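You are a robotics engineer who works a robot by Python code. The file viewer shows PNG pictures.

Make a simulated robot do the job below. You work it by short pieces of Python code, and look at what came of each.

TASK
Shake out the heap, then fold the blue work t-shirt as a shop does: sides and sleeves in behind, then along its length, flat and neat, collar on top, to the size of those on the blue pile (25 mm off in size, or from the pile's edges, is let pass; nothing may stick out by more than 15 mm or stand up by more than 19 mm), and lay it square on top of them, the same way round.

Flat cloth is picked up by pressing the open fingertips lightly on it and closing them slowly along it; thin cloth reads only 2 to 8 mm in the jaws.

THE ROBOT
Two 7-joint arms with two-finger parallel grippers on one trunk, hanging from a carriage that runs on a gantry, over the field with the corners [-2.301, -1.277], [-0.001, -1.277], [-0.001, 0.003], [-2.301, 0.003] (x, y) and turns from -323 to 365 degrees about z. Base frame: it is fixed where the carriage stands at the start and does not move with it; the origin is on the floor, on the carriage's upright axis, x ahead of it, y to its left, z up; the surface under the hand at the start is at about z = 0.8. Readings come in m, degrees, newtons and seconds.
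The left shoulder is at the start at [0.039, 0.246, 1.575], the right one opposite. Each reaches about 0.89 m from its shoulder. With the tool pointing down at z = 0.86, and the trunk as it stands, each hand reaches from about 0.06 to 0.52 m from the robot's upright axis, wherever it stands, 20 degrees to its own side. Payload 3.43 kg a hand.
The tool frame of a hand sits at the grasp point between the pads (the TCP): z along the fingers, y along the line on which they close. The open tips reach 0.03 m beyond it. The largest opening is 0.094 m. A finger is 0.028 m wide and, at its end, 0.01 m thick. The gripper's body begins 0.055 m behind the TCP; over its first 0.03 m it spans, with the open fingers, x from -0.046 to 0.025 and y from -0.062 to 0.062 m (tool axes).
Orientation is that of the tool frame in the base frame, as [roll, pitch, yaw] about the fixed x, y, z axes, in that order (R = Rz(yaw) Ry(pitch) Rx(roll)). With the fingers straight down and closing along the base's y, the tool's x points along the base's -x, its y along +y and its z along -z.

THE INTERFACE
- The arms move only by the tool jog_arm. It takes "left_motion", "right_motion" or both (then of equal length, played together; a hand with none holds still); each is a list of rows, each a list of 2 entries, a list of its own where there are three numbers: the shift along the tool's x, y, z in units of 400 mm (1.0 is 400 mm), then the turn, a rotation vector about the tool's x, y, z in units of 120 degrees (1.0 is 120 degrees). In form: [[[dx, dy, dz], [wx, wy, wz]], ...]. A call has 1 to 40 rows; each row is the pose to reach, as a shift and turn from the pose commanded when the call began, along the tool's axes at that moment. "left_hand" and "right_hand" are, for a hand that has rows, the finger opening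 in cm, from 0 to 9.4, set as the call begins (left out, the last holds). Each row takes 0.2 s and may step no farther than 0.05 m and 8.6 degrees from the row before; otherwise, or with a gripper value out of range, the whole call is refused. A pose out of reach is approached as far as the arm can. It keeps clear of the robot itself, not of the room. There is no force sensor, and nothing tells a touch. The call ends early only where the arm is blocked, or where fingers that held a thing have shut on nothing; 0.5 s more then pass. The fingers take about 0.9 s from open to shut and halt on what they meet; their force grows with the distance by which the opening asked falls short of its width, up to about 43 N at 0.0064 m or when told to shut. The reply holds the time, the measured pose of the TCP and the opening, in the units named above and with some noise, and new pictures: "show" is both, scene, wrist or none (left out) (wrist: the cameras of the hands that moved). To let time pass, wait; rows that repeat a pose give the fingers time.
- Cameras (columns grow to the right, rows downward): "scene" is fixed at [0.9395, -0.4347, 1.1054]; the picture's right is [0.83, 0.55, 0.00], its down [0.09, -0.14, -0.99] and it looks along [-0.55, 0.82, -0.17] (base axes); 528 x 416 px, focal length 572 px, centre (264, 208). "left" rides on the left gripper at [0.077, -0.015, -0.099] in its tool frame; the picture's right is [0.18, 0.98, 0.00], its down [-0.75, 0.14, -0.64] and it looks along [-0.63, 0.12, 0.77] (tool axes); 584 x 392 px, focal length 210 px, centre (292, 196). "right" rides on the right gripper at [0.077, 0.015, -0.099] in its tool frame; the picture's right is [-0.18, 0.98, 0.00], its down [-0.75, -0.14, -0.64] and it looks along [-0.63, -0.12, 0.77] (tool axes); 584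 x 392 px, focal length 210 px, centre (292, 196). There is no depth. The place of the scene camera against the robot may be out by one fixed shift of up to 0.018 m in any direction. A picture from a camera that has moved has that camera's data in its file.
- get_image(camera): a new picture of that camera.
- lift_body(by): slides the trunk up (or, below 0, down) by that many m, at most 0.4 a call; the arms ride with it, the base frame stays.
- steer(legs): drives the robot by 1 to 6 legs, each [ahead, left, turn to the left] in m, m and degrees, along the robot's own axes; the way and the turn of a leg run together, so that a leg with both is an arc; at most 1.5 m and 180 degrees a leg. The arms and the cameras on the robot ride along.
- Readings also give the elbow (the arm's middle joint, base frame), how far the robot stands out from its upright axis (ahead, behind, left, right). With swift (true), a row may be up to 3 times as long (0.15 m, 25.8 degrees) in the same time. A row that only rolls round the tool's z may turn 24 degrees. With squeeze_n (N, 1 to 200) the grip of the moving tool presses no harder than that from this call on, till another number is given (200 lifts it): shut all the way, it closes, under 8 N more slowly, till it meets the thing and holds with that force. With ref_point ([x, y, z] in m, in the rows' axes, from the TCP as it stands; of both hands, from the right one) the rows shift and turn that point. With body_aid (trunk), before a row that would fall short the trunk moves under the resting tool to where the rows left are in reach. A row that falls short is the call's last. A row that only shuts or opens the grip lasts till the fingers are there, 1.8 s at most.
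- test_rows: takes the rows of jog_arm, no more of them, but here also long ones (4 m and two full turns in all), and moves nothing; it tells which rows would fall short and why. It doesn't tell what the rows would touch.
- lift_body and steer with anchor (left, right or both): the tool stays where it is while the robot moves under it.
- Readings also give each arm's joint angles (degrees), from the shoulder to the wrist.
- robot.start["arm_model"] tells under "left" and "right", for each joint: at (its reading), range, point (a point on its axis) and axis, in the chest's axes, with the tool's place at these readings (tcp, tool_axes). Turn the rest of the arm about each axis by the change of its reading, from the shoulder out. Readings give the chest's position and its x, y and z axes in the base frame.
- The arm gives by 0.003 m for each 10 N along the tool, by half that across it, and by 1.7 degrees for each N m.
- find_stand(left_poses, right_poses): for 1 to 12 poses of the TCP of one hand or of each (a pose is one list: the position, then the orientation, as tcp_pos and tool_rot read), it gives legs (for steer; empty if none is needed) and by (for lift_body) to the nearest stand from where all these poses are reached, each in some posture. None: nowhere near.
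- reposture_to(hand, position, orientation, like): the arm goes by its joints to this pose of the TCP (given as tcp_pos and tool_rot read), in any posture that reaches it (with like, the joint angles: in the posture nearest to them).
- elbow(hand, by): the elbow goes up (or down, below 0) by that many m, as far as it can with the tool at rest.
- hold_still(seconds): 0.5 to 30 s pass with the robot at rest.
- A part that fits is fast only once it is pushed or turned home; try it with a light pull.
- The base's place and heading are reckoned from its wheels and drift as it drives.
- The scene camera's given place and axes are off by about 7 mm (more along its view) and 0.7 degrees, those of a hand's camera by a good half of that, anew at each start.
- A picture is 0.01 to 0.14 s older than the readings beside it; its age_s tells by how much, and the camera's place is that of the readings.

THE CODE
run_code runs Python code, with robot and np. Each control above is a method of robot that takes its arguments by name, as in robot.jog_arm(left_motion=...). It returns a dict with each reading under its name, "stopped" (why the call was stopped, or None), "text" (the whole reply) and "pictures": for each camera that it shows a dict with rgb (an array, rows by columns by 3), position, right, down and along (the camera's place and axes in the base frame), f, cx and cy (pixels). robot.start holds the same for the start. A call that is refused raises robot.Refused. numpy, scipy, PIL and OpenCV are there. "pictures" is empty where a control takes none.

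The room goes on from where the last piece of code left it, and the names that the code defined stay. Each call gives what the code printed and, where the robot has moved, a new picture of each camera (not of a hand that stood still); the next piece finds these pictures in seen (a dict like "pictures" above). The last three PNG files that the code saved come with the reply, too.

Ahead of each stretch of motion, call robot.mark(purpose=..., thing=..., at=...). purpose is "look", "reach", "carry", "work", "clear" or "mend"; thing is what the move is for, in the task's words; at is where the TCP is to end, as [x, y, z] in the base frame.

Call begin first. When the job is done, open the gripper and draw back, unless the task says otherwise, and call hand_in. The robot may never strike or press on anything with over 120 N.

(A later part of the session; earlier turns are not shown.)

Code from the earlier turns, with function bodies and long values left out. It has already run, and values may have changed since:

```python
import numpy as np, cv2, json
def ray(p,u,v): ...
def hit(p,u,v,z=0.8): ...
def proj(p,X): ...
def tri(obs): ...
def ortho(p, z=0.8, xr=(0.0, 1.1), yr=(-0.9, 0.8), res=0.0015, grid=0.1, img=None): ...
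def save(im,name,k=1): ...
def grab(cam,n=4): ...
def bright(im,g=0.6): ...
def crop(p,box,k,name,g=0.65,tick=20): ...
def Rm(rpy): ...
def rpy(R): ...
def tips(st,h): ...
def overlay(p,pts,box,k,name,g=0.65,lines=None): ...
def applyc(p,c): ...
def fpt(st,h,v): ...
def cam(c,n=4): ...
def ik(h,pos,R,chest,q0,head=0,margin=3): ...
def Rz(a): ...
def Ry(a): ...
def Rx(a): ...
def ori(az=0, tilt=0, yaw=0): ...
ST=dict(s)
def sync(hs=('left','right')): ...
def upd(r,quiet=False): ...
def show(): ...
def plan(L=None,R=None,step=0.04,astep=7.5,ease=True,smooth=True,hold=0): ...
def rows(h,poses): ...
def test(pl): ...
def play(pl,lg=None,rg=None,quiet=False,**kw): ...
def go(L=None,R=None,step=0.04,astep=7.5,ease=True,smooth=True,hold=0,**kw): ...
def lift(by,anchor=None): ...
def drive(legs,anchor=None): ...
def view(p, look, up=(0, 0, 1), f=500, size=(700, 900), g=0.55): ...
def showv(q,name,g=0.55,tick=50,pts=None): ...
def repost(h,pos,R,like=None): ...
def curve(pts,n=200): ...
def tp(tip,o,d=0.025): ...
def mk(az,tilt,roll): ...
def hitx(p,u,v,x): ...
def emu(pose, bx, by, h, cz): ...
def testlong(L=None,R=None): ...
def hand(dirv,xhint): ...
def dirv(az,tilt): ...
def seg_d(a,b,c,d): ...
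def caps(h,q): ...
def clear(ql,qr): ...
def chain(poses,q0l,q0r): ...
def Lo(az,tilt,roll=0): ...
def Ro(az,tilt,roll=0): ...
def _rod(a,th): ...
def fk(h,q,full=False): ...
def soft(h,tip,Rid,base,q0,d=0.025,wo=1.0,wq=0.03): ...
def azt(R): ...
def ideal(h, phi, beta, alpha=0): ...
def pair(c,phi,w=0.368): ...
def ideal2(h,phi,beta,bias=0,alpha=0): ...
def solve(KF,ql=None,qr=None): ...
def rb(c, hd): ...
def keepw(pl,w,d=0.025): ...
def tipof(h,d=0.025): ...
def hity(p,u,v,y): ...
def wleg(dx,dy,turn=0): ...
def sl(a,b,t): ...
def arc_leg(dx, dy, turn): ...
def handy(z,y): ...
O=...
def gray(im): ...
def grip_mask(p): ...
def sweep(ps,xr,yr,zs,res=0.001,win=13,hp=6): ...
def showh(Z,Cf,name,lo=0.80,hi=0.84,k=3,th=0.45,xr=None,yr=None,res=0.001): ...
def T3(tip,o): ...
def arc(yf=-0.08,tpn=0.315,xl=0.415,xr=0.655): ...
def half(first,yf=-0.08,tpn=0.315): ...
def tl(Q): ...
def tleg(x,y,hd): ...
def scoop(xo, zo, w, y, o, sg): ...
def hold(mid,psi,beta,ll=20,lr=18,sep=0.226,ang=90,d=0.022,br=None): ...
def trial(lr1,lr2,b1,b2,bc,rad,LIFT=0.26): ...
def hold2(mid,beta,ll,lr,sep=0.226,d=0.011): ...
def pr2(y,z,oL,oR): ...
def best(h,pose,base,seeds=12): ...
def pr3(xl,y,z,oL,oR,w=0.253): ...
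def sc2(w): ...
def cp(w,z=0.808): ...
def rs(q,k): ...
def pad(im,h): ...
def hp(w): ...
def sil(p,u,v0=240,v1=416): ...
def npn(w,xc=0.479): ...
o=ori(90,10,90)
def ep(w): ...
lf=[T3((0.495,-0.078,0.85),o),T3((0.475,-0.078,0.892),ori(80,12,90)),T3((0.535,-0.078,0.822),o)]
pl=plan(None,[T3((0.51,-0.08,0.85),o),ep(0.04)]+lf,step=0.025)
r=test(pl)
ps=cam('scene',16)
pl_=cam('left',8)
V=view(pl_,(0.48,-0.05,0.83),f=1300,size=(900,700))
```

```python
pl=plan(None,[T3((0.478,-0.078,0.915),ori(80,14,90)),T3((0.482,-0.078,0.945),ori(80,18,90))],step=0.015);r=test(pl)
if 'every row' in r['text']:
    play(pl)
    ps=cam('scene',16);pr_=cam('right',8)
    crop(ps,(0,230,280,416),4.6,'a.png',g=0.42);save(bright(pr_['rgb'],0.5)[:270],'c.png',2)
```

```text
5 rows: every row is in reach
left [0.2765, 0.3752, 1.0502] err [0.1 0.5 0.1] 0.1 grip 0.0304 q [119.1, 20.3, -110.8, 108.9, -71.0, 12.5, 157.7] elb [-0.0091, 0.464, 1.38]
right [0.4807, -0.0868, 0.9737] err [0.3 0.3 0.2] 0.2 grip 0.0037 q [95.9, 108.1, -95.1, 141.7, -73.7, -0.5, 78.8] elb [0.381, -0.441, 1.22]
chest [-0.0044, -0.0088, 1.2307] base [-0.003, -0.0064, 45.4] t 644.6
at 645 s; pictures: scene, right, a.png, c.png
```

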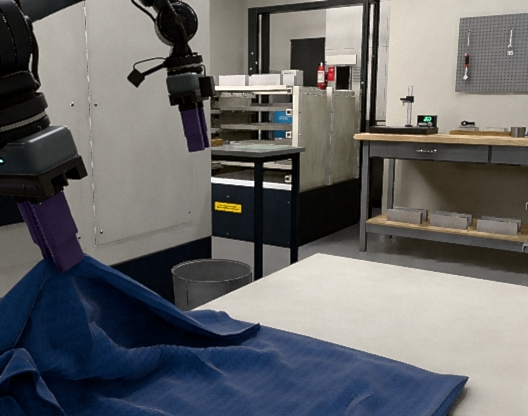

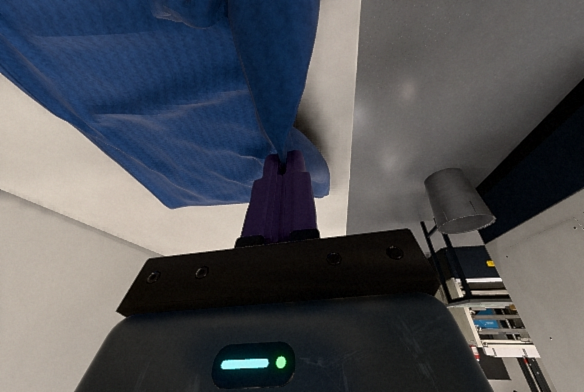

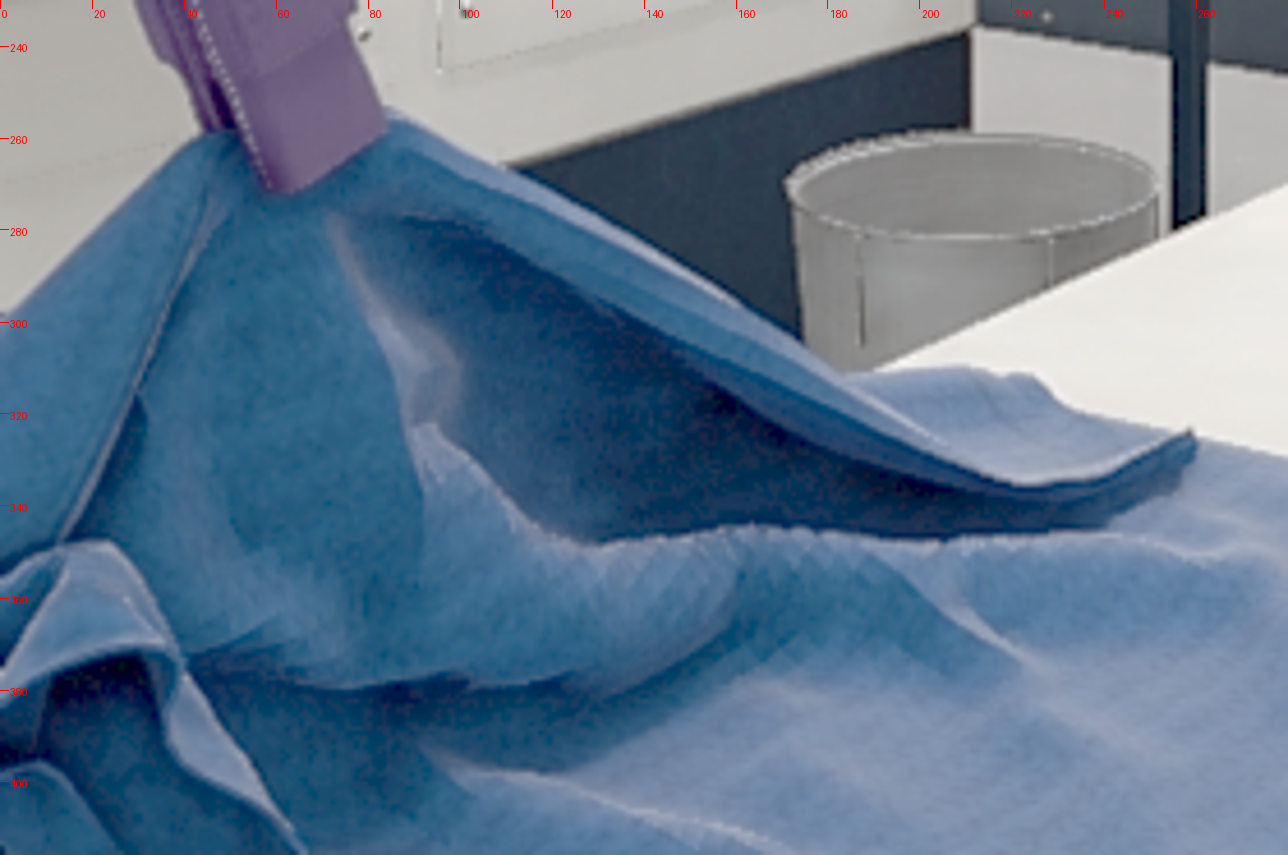

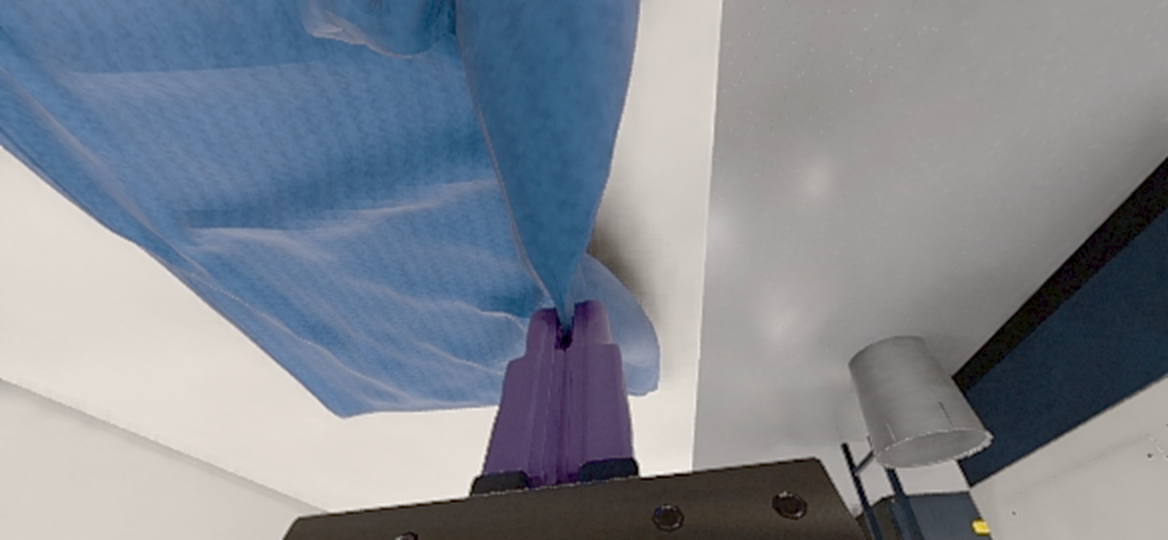

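```python
pl=plan(None,[T3((0.485,-0.078,0.88),ori(85,12,90)),T3((0.53,-0.078,0.826),ori(90,10,90))],step=0.025);r=test(pl)
if 'every row' in r['text']:
    play(pl,quiet=True)
    go(None,[(None,None)],hold=2,rg=3.4,quiet=True)
    robot.mark(purpose='clear',thing='blue work t-shirt',at=[0.62,-0.14,0.97])
    pl=plan(None,[T3((0.545,-0.08,0.87),ori(80,10,90)),T3((0.62,-0.13,0.94),ori(50,10,90))],step=0.035);r=test(pl)
    if 'every row' in r['text']: play(pl)
    pr_=cam('right',8);ps=cam('scene',8)
    O(pr_,'b.png',xr=(0.38,0.88),yr=(-0.3,0.25),res=0.0005,z=0.81,g=0.5)
```

```text
7 rows: every row is in reach
6 rows: every row is in reach
left [0.2763, 0.3751, 1.05] err [-0.1  0.4 -0.1] 0.1 grip 0.0304 q [119.1, 20.3, -110.8, 108.9, -71.0, 12.5, 157.7] elb [-0.009, 0.464, 1.38]
right [0.6164, -0.1334, 0.9697] err [-0.3  0.6  0.2] 0.3 grip 0.0339 q [97.9, 98.4, -96.3, 114.7, -81.8, -2.4, 61.5] elb [0.427, -0.406, 1.225]
chest [-0.0046, -0.0088, 1.2306] base [-0.003, -0.0064, 45.4] t 649.6
at 650 s; pictures: scene, right, b.png
```

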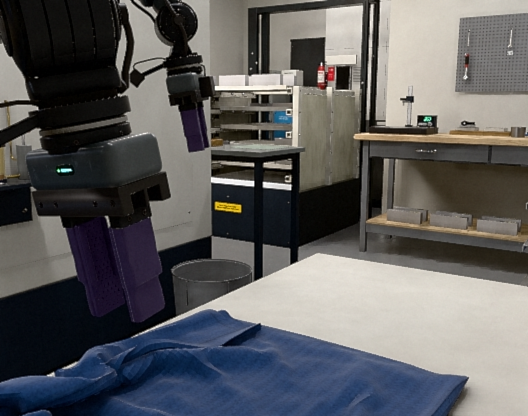

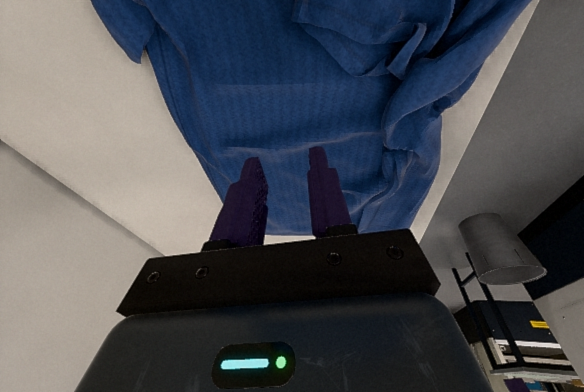

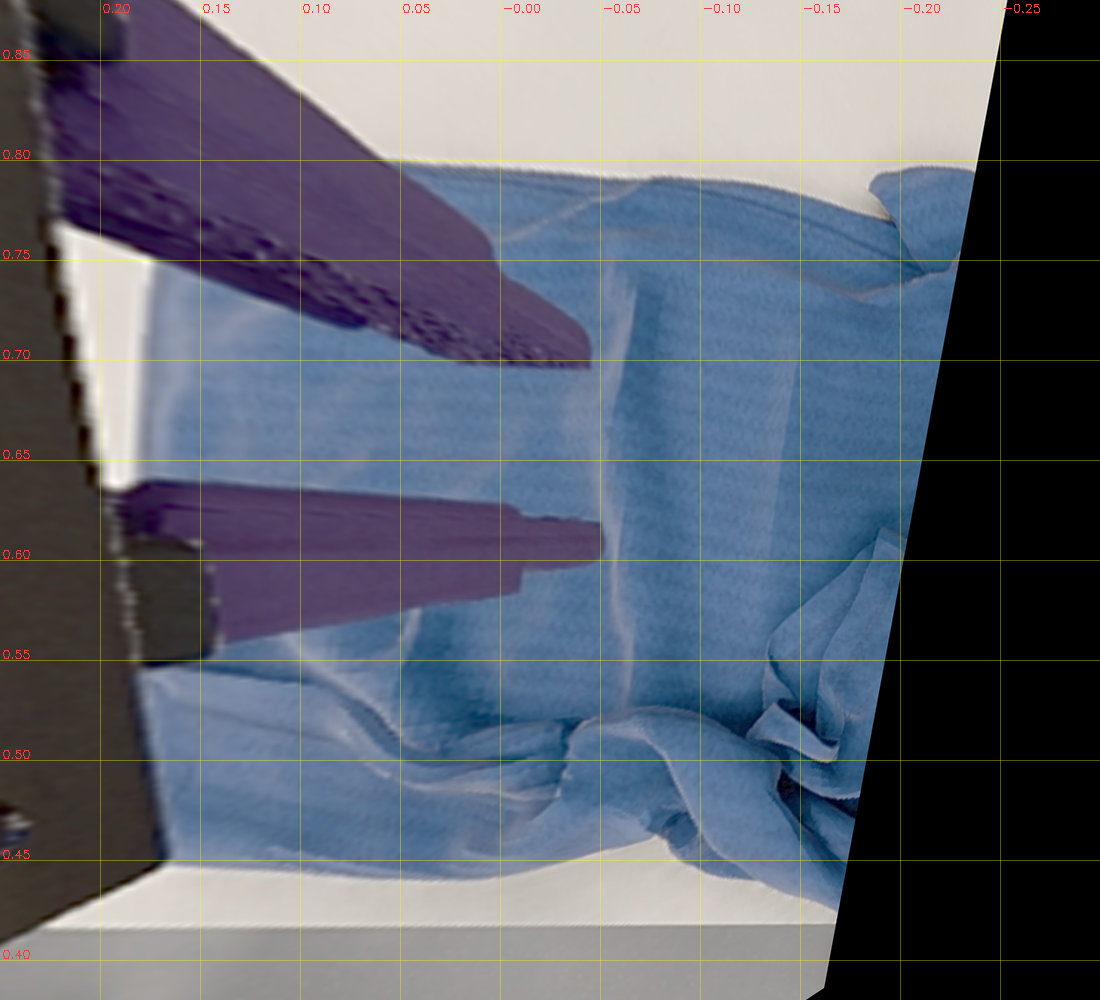

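```python
robot.mark(purpose='mend',thing='blue work t-shirt: near hem corner and sleeve tip',at=[0.62,-0.25,0.84])
drive([tleg(-0.008,-0.04,2)],'right')
pl=plan([T3((0.50,0.12,0.97),ori(0,4,-55)),T3((0.535,0.155,0.90),ori(180,8,-90))],[T3((0.615,-0.2,0.945),ori(40,6,90)),T3((0.61,-0.27,0.93),ori(0,0,90))],step=0.035,astep=9);r=test(pl)
pl_=cam('left',8);O(pl_,'c.png',xr=(0.35,0.85),yr=(-0.5,0.25),res=0.0006,z=0.812)
if 'every row' in r['text']:
    play(pl,lg=4.6,rg=3.6)
    pl_=cam('left',8);P100=pr_=cam('right',8)
    O(pl_,'a.png',xr=(0.42,0.64),yr=(0.02,0.26),res=0.0003,z=0.81,g=0.5,grid=0.02);O(pr_,'b.png',xr=(0.42,0.72),yr=(-0.38,-0.10),res=0.0003,z=0.812,g=0.5,grid=0.02)
```

```text
left [0.4584, 0.0467, 1.0503] err [0. 0. 0.] 0.0 grip 0.0304 q [119.1, 20.2, -110.8, 108.9, -71.0, 12.5, 157.7] elb [0.31, 0.306, 1.381]
right [0.6184, -0.1291, 0.9692] err [0. 0. 0.] 0.0 grip 0.0339 q [94.7, 18.5, -98.9, 66.1, -75.0, 7.2, 50.9] elb [0.374, -0.352, 1.253]
chest [-0.0089, -0.0427, 1.2308] base [-0.0071, -0.0381, 2.0] t 656.1
10 rows: every row is in reach
left [0.5393, 0.1547, 0.9296] err [ 0.1 -0.3 -0.1] 0.1 grip 0.0462 q [106.7, 17.3, -129.0, 76.3, -65.1, 29.8, 55.2] elb [0.341, 0.295, 1.306]
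right [0.6098, -0.2701, 0.9597] err [-0.2 -0.1 -0.3] 0.2 grip 0.0367 q [102.5, 26.2, -116.8, 67.0, -74.6, 18.7, 43.0] elb [0.357, -0.399, 1.285]
chest [-0.0089, -0.0428, 1.2305] base [-0.0071, -0.0381, 2.0] t 658.6
at 659 s; pictures: scene, right, left, c.png, a.png, b.png
```

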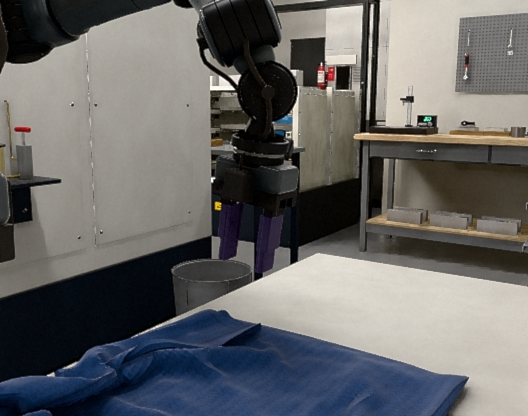

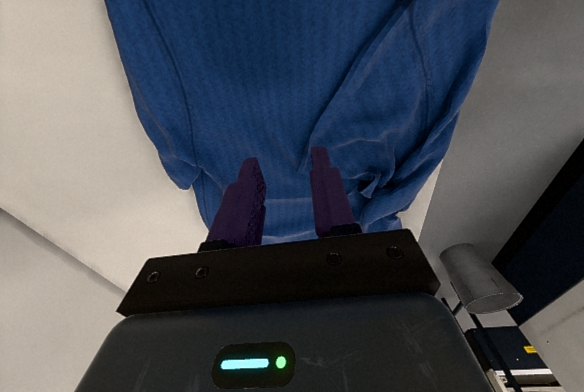

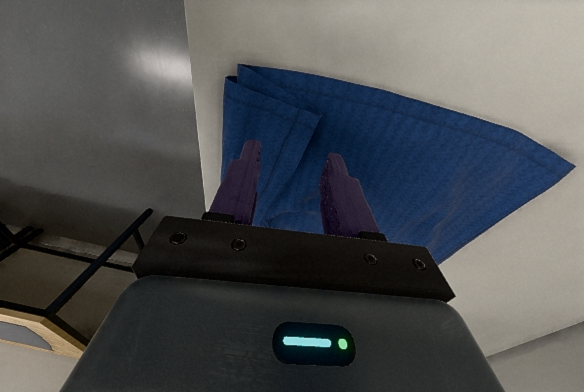

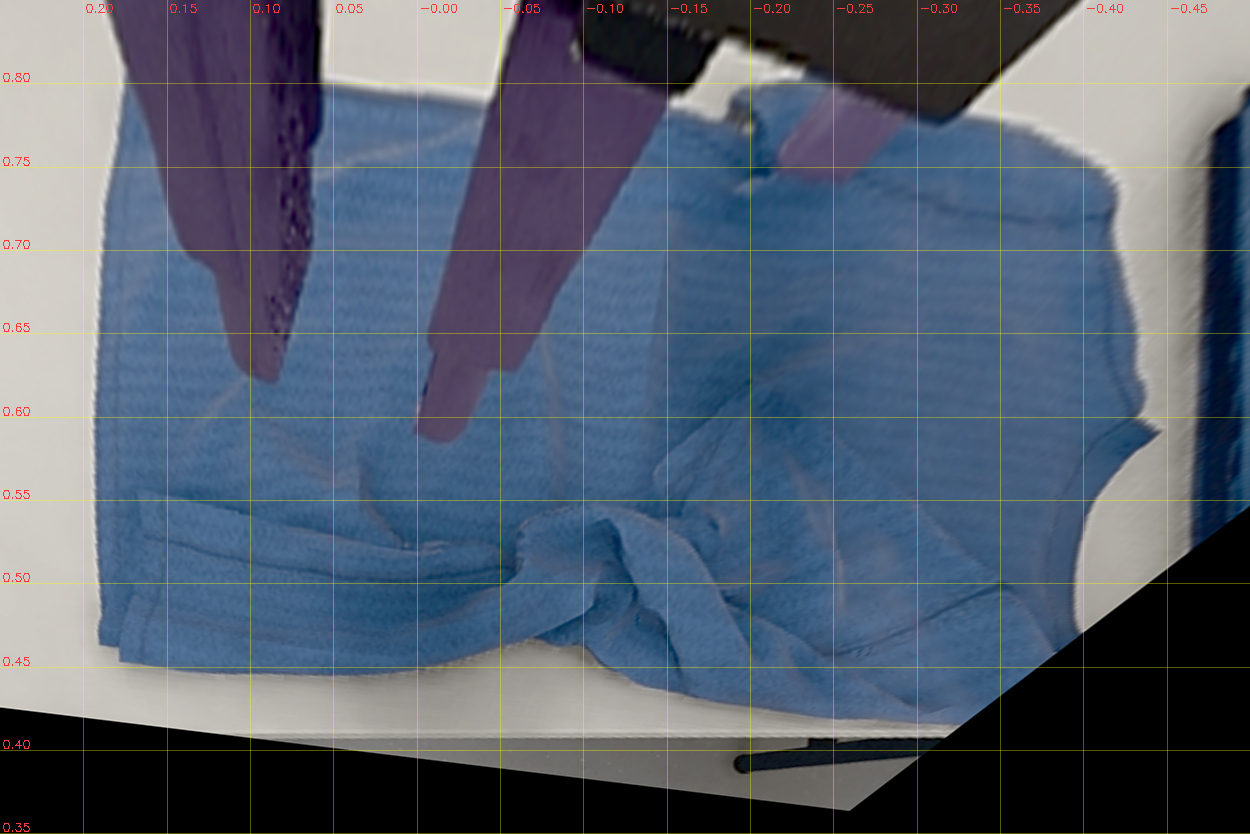

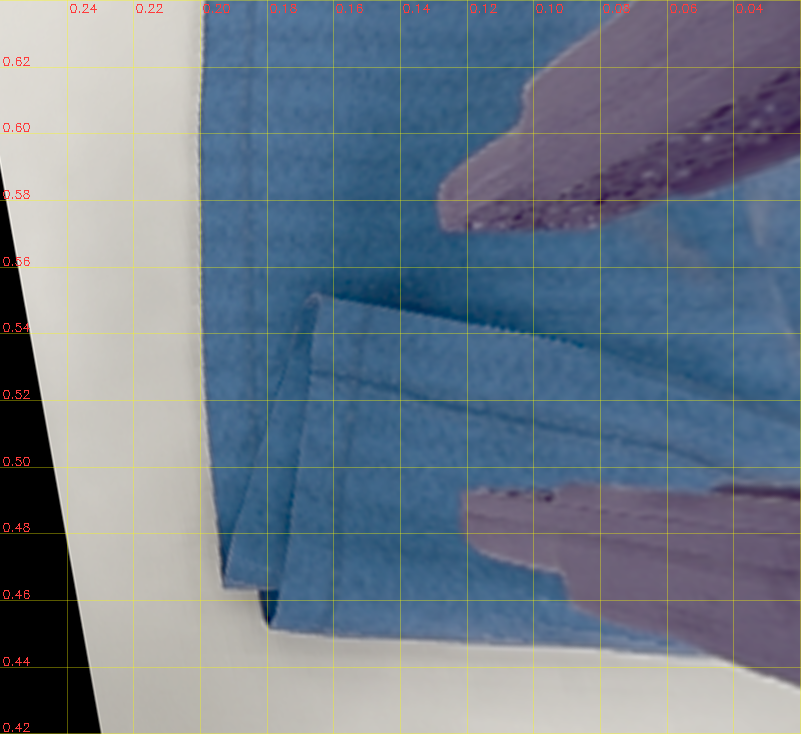

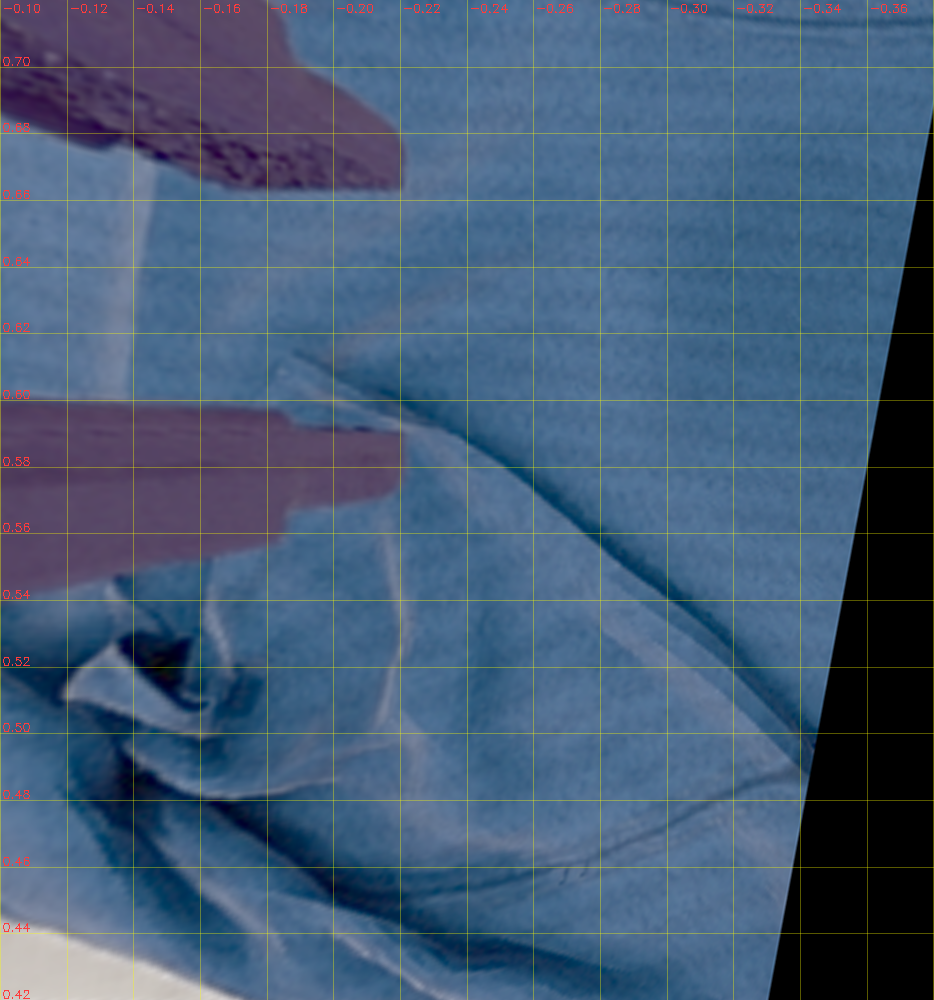

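```python
oL=ori(180,10,-98);oS=ori(140,8,55)
Hf=np.array([0.372,0.198]);Sf=np.array([0.345,-0.366]);u=np.array([0.996,-0.087])
def HS(d,h,oh,os_,dS=None,hS=None):
    a=Hf+u*d;b=Sf+u*(d if dS is None else dS)
    return T3((a[0],a[1],0.8+h),oh),T3((b[0],b[1],0.8+(h if hS is None else hS)),os_)
up=[(T3((0.525,0.17,0.87),ori(180,4,-96)),T3((0.48,-0.345,0.865),ori(140,2,65))),
    HS(0.15,0.16,ori(0,10,-95),ori(0,10,85)),HS(0.26,0.27,ori(0,28,-95),ori(0,28,85)),HS(0.385,0.40,ori(0,48,-95),ori(0,48,85),0.365,0.38)]
dn=[HS(0.26,0.255,ori(0,28,-95),ori(0,28,85)),HS(0.15,0.14,ori(0,12,-95),ori(0,12,85)),HS(0.045,0.062,ori(0,3,-95),ori(0,3,85),0.03,0.045)]
pre=[(T3((0.535,0.15,0.81),oL),T3((0.49,-0.338,0.81),oS))]
K=pre+up+dn
pl=plan([k[0] for k in K],[k[1] for k in K],step=0.045,astep=8);r=test(pl)
```

```text
30 rows: every row is in reach
at 659 s; pictures: scene
```

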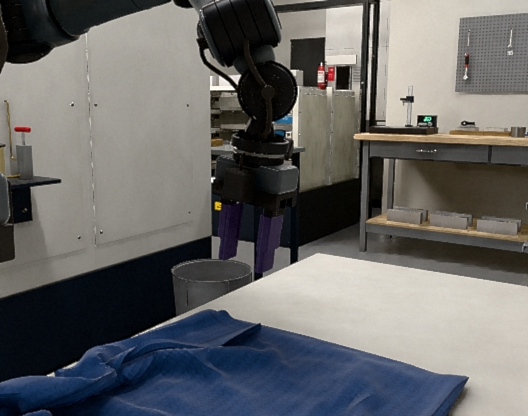

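```python
oL=ori(170,6,-100)
pl=plan([T3((0.533,0.15,0.86),oL)],[T3((0.50,-0.345,0.885),oS)],step=0.035,astep=9);r=test(pl)
if 'every row' in r['text']:
    play(pl,lg=4.8,rg=4.2)
    P101=pr_=cam('right',8)
    O(pr_,'b.png',xr=(0.40,0.62),yr=(-0.46,-0.24),res=0.00025,z=0.815,g=0.5,grid=0.02);save(bright(pr_['rgb'],0.5)[:270],'c.png',2)
```

```text
5 rows: every row is in reach
Traceback (most recent call last):
  File "code236", line 4, in <module>
    play(pl,lg=4.8,rg=4.2)
    ~~~~^^^^^^^^^^^^^^^^^^
  File "code6", line 69, in play
    r=robot.jog_arm(**a,**kw)
Refused: row 2 steps farther than a row can; nothing moved
at 659 s; pictures: scene
```

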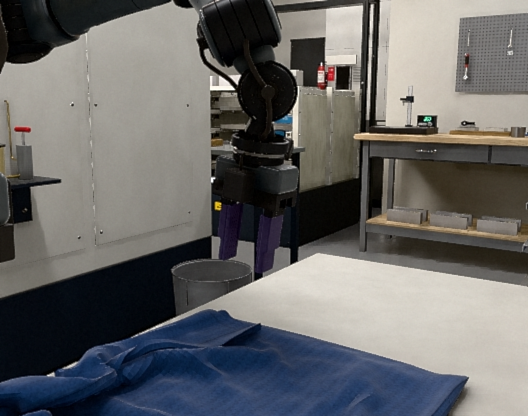

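```python
pl=plan([T3((0.533,0.15,0.86),oL)],[T3((0.50,-0.345,0.885),oS)],step=0.035,astep=7.5);r=test(pl)
if 'every row' in r['text']:
    play(pl,lg=4.8,rg=4.2)
    P101=pr_=cam('right',8)
    O(pr_,'b.png',xr=(0.40,0.62),yr=(-0.46,-0.24),res=0.00025,z=0.815,g=0.5,grid=0.02);save(bright(pr_['rgb'],0.5)[:270],'c.png',2)
```

```text
6 rows: every row is in reach
left [0.5361, 0.1501, 0.8896] err [ 0.   0.6 -0.2] 0.2 grip 0.0462 q [101.9, 17.6, -127.5, 76.8, -63.3, 23.0, 46.9] elb [0.345, 0.296, 1.28]
right [0.503, -0.3477, 0.9143] err [-0.2 -0.  -0.4] 0.3 grip 0.0418 q [100.2, 48.5, -115.2, 90.0, -73.5, 14.7, 78.4] elb [0.294, -0.513, 1.261]
chest [-0.0089, -0.0426, 1.2306] base [-0.0071, -0.0381, 2.0] t 660.2
at 660 s; pictures: scene, right, left, b.png, c.png
```

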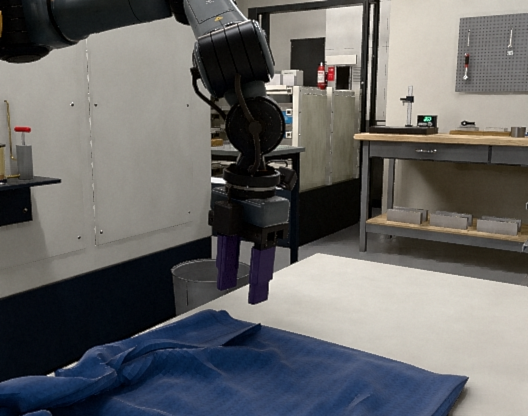

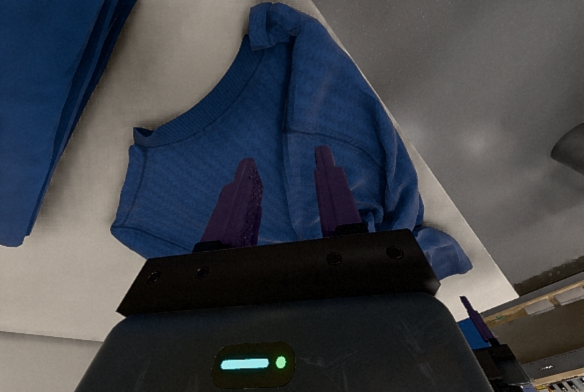

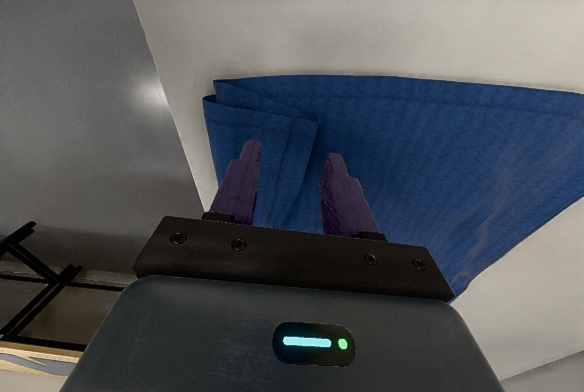

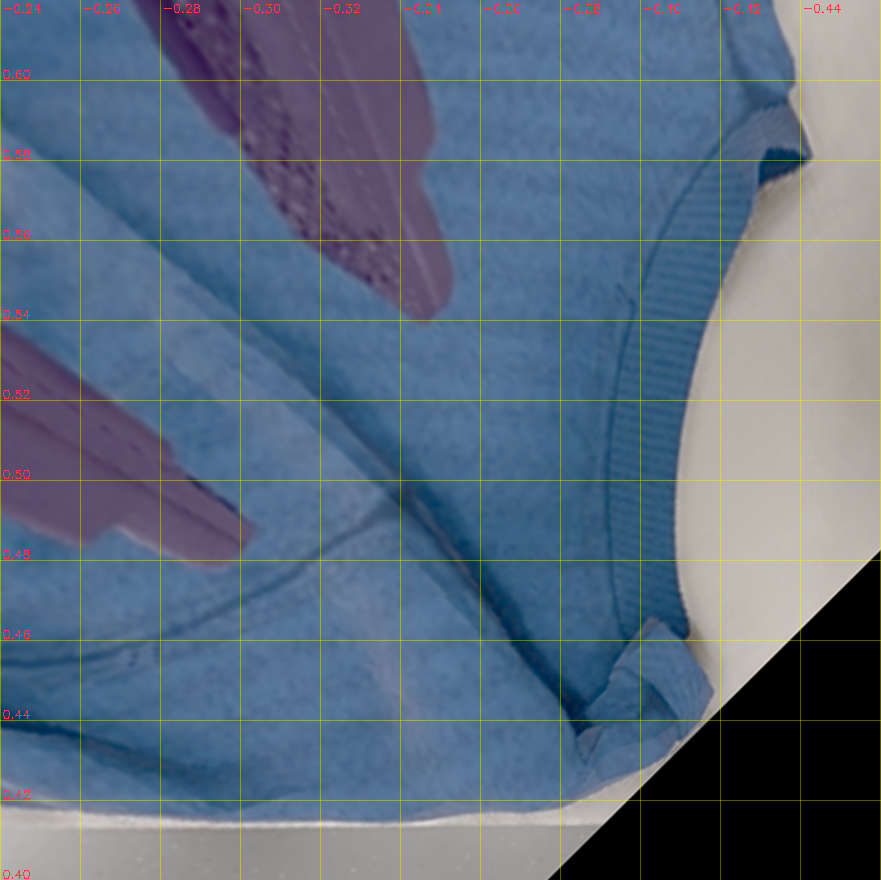

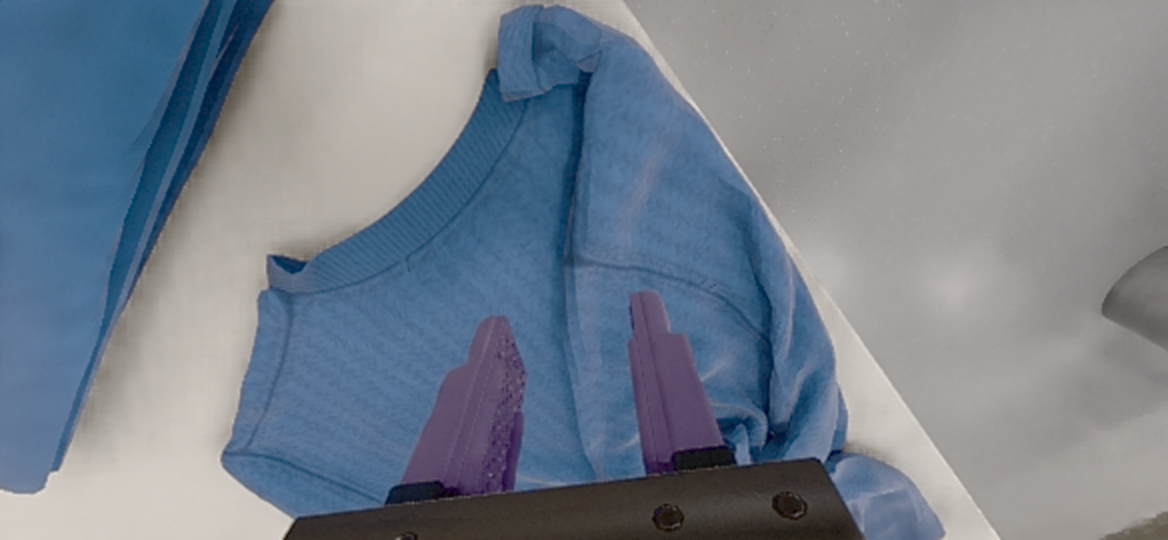

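```python
robot.mark(purpose='mend',thing='blue work t-shirt: far shoulder, to square the shirt',at=[0.695,-0.41,0.833])
o=ori(18,20,0)
pull=[T3((0.705,-0.407,0.822),o),T3((0.775,-0.402,0.822),ori(10,28,0)),T3((0.778,-0.402,0.812),ori(10,28,0))]
pl=plan(None,[T3((0.69,-0.405,0.87),o),T3((0.70,-0.41,0.808),o)]+pull,step=0.035);r=test(pl)
if 'every row' in r['text']:
    go(None,[T3((0.62,-0.385,0.89),ori(18,10,25)),T3((0.69,-0.408,0.86),o)],step=0.035,rg=4.2)
    pr_=cam('right',8)
    O(pr_,'b.png',xr=(0.60,0.82),yr=(-0.5,-0.28),res=0.00025,z=0.805,g=0.5,grid=0.02)
```

```text
14 rows: every row is in reach
left [0.5359, 0.1493, 0.8898] err [-0.2 -0.2 -0. ] 0.2 grip 0.0462 q [101.9, 17.6, -127.5, 76.9, -63.3, 22.9, 47.0] elb [0.345, 0.296, 1.281]
right [0.6797, -0.4123, 0.8881] err [-0.5 -1.1 -0.1] 0.2 grip 0.0418 q [87.3, 42.5, -105.0, 57.9, -54.3, 6.5, 111.3] elb [0.318, -0.483, 1.21]
chest [-0.0089, -0.0429, 1.2311] base [-0.0071, -0.0382, 2.0] t 662.7
at 663 s; pictures: scene, right, b.png
```

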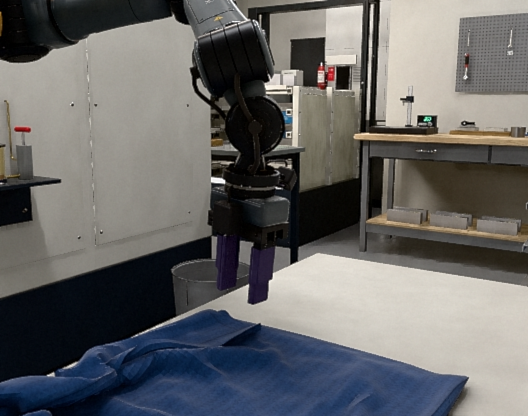

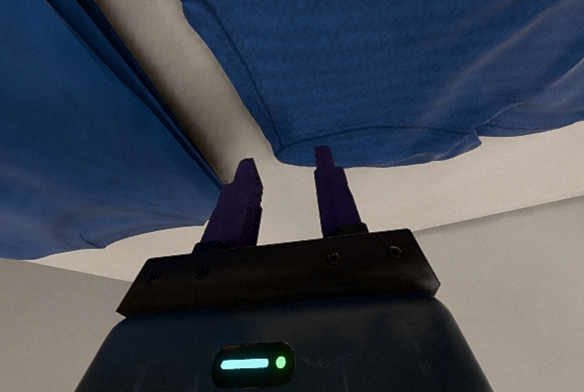

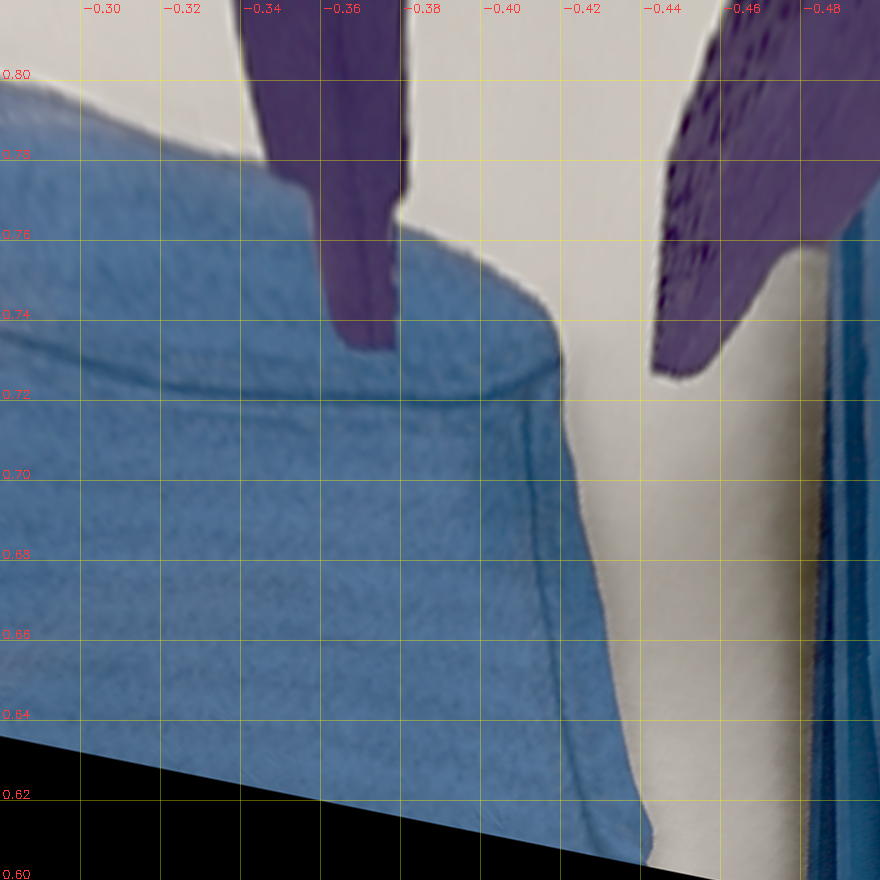

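```python
go(None,[T3((0.705,-0.412,0.8076),o)],step=0.02,quiet=True)
go(None,[T3((0.705,-0.412,0.8066),o)],hold=1,rg=2.0,quiet=True)
go(None,[T3((0.705,-0.412,0.806),o)],hold=3,rg=0,quiet=True);print(ST['right_grip_width'],ST['right_tcp_pos'])
if ST['right_grip_width']>0.001:
    robot.mark(purpose='mend',thing='blue work t-shirt: square the shirt',at=[0.765,-0.405,0.84])
    go(None,[T3((0.712,-0.411,0.818),o),T3((0.772,-0.404,0.82),ori(10,27,5)),T3((0.778,-0.404,0.812),ori(10,28,6))],step=0.016)
pr_=cam('right',8);pl_=cam('left',4);ps=cam('scene',4)
O(pr_,'b.png',xr=(0.5,0.9),yr=(-0.5,0.0),res=0.0005,z=0.805,g=0.5);O(pl_,'a.png',xr=(0.4,0.85),yr=(0.0,0.26),res=0.0005,z=0.806,g=0.5)
```

```text
0.0026 [0.6955, -0.4156, 0.8347]
left [0.5359, 0.1491, 0.8898] err [-0.2 -0.4 -0. ] 0.2 grip 0.0462 q [102.0, 17.6, -127.5, 76.9, -63.3, 22.9, 47.0] elb [0.345, 0.296, 1.28]
right [0.7641, -0.4072, 0.8386] err [-0.  -0.8  0.1] 0.3 grip 0.0026 q [77.9, 19.2, -116.6, 16.7, -37.9, 22.9, 104.0] elb [0.363, -0.36, 1.148]
chest [-0.0089, -0.0431, 1.2304] base [-0.0071, -0.0382, 2.0] t 672.6
at 673 s; pictures: scene, right, b.png, a.png
```

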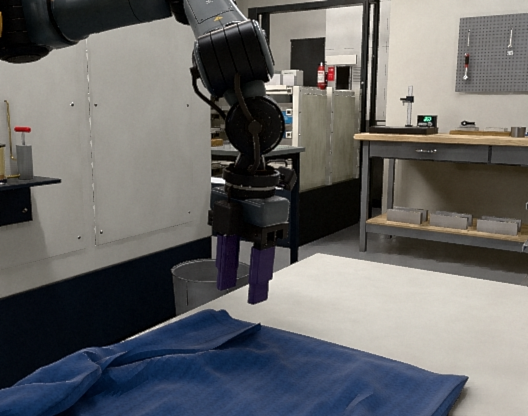

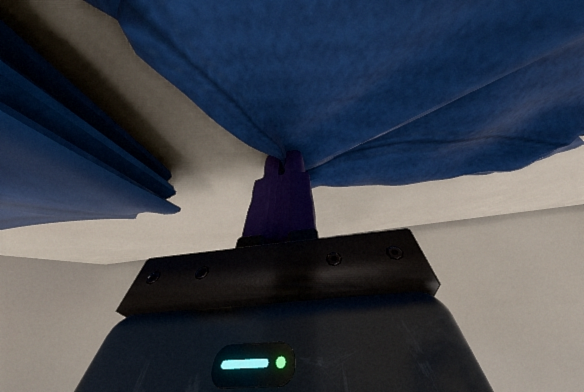

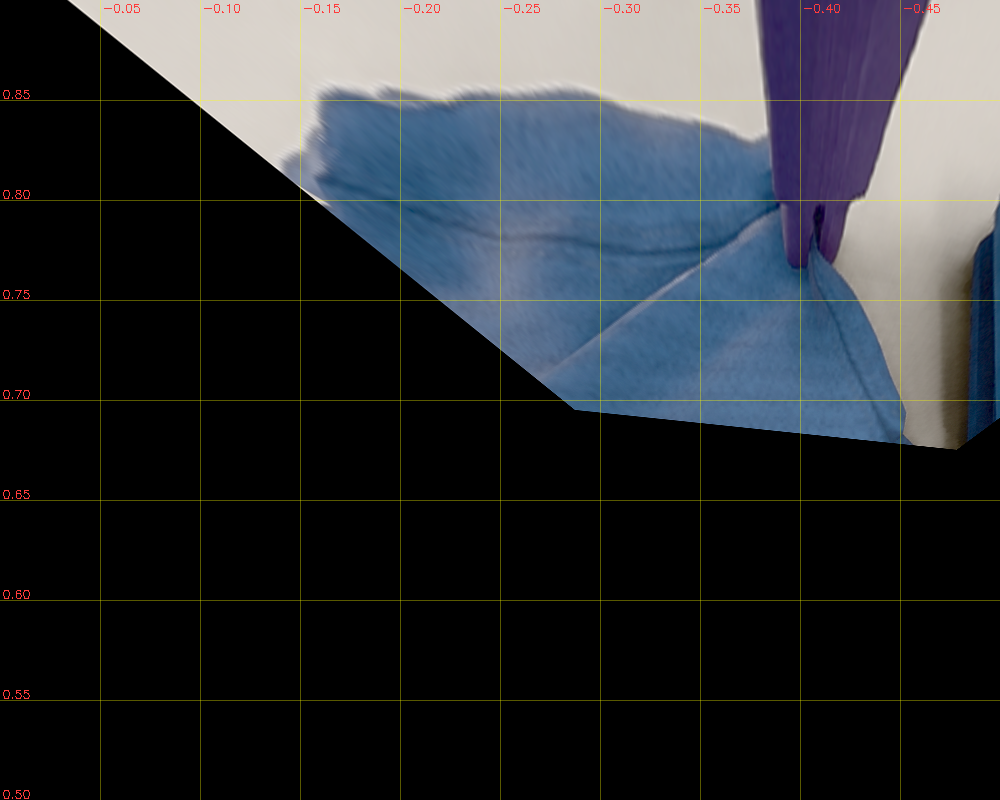

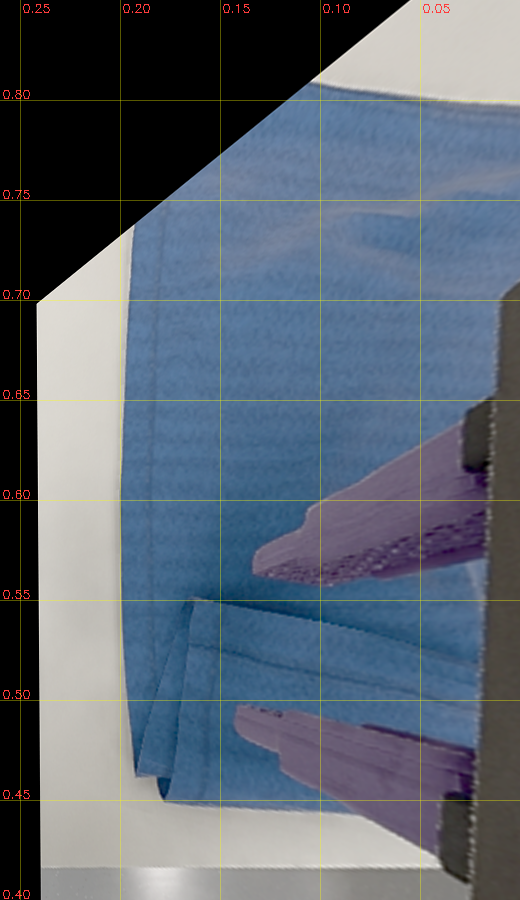

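```python
robot.mark(purpose='reach',thing='blue work t-shirt: near shoulder point',at=[0.56,-0.37,0.92])
pl=plan(None,[T3((0.765,-0.406,0.85),ori(10,24,8)),T3((0.66,-0.39,0.91),ori(30,8,30)),T3((0.575,-0.385,0.905),oS)],step=0.035);r=test(pl)
if 'every row' in r['text']:
    go(None,[(None,None)],hold=2,rg=4.2,quiet=True)
    play(pl)
    P102=pr_=cam('right',8)
    O(pr_,'b.png',xr=(0.42,0.86),yr=(-0.50,-0.10),res=0.0004,z=0.812,g=0.5);save(bright(pr_['rgb'],0.5)[:270],'c.png',2)
```

```text
10 rows: every row is in reach
left [0.5358, 0.1493, 0.8897] err [-0.3 -0.2 -0.1] 0.2 grip 0.0462 q [101.9, 17.6, -127.5, 76.9, -63.3, 22.9, 47.0] elb [0.345, 0.296, 1.281]
right [0.578, -0.3881, 0.9342] err [-0.2 -0.4 -0.5] 0.1 grip 0.0416 q [103.3, 37.5, -125.2, 66.2, -72.1, 27.8, 65.2] elb [0.328, -0.462, 1.279]
chest [-0.009, -0.043, 1.2311] base [-0.0071, -0.0382, 2.0] t 676.3
at 676 s; pictures: scene, right, b.png, c.png
```

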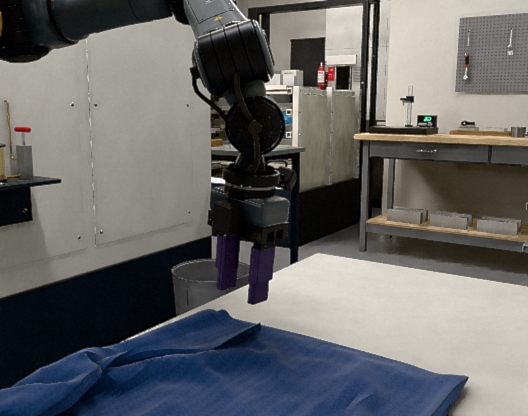

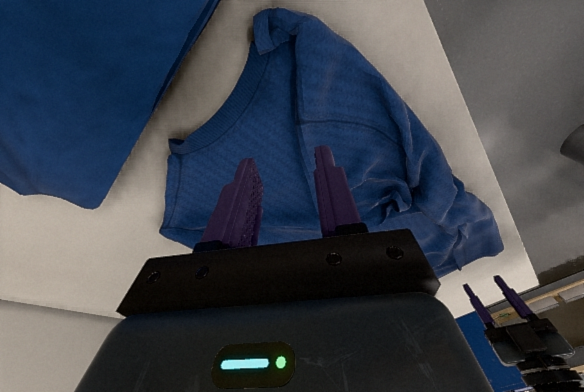

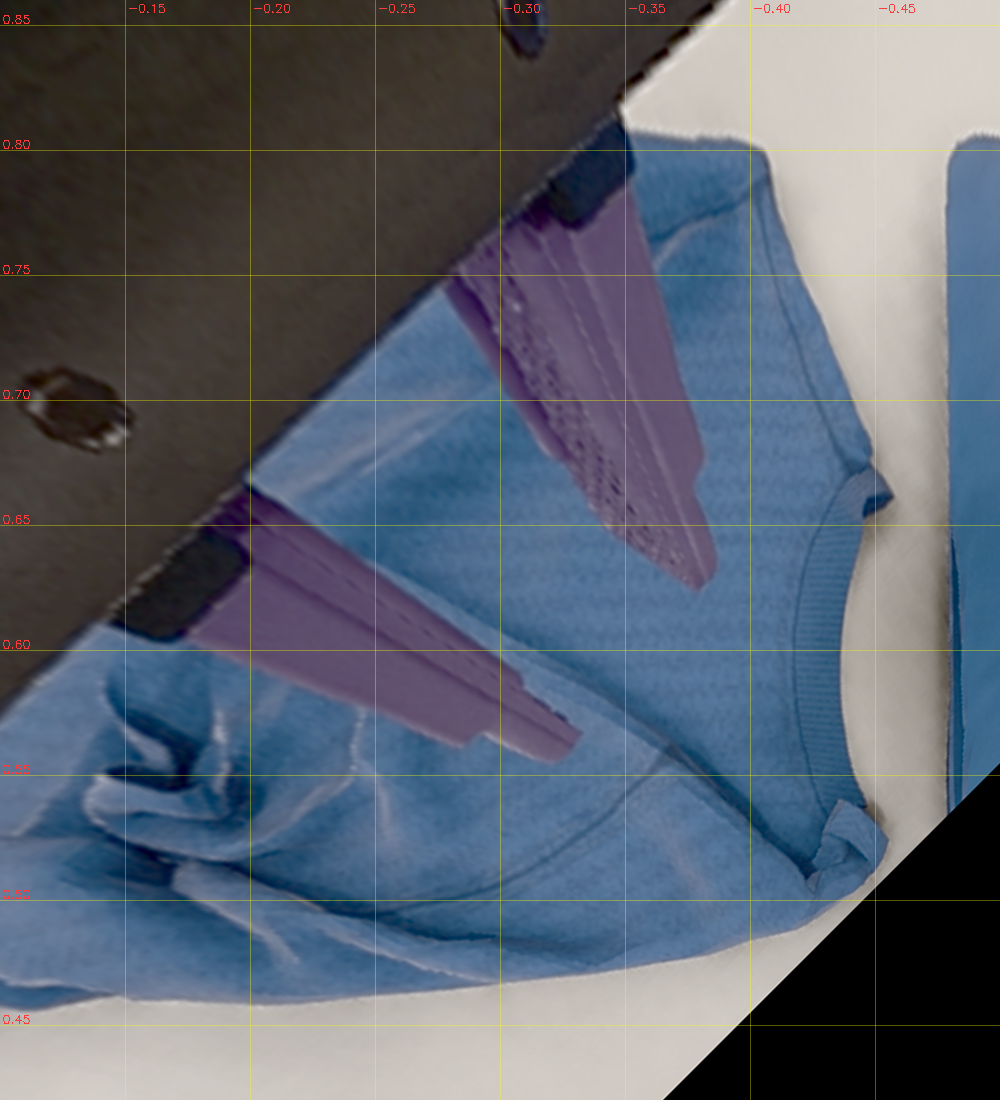

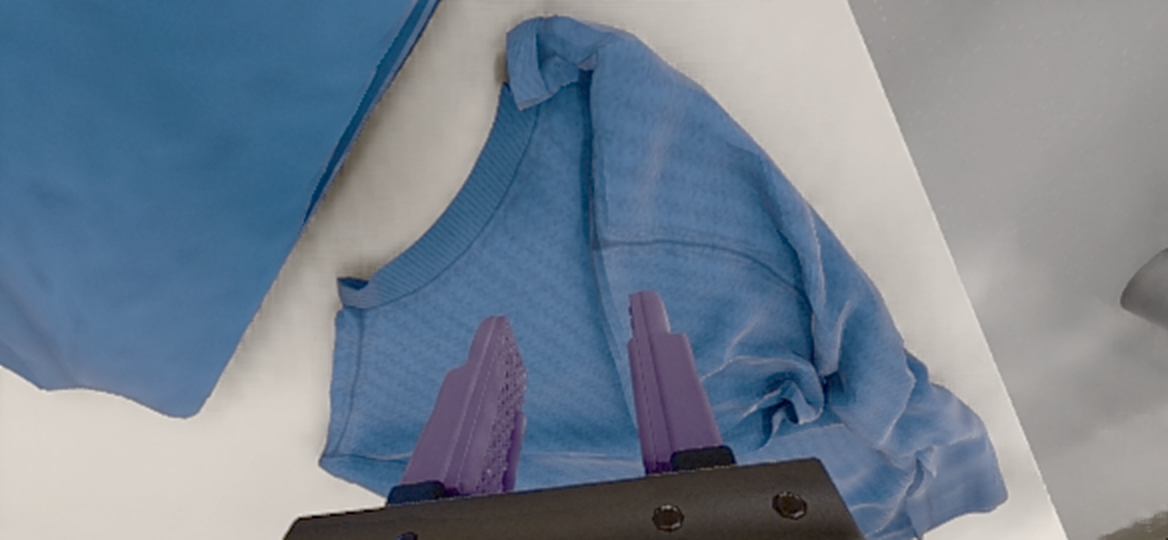

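```python
robot.mark(purpose='reach',thing='blue work t-shirt: near shoulder point and hem corner',at=[0.553,-0.368,0.84])
oS=ori(142,8,52);nS=np.array([np.cos(np.radians(-38)),np.sin(np.radians(-38)),0]);nH=np.array([np.cos(np.radians(-10)),np.sin(np.radians(-10)),0])
def pin(edge,n,out,w,z,o): 
    a=np.arccos(-o[2,2]);c=np.array([edge[0],edge[1],z])+n*(out-w/2*np.cos(a))+[0,0,w/2*np.sin(a)];return T3(c,o)
eS=(0.558,-0.372);eH=(0.548,0.146)
a=pin(eH,nH,0.008,0.046,0.8072,oL);b=pin(eS,nS,0.010,0.042,0.8075,oS)
go([(None,None),a],[(b[0]+[0,0,0.04],oS),b],step=0.02,quiet=True)
go([pin(eH,nH,0.002,0.026,0.807,oL)],[pin(eS,nS,0.003,0.022,0.8075,oS)],hold=1,lg=2.6,rg=2.2,quiet=True)
go([pin(eH,nH,-0.003,0.012,0.807,oL)],[pin(eS,nS,-0.002,0.012,0.8075,oS)],hold=1,lg=1.2,rg=1.2,quiet=True)
go([pin(eH,nH,-0.007,0.004,0.807,oL)],[pin(eS,nS,-0.006,0.004,0.8075,oS)],hold=3,lg=0,rg=0)
pl_=cam('left');pr_=cam('right')
save(np.vstack([bright(pl_['rgb'],0.55)[:260],bright(pr_['rgb'],0.55)[:260]]),'a.png',2)
```

```text
left [0.5424, 0.1469, 0.8368] err [ 0.2 -0.1 -0.2] 0.2 grip 0.0026 q [94.3, 15.3, -126.3, 69.4, -62.1, 20.0, 43.8] elb [0.353, 0.2831, 1.238]
right [0.555, -0.3695, 0.8376] err [-0.   0.2  0.1] 0.2 grip 0.0029 q [92.5, 38.2, -122.5, 68.6, -63.8, 20.4, 72.8] elb [0.331, -0.465, 1.227]
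chest [-0.0089, -0.0428, 1.2311] base [-0.0071, -0.0381, 2.0] t 686.3
at 686 s; pictures: scene, right, left, a.png
```

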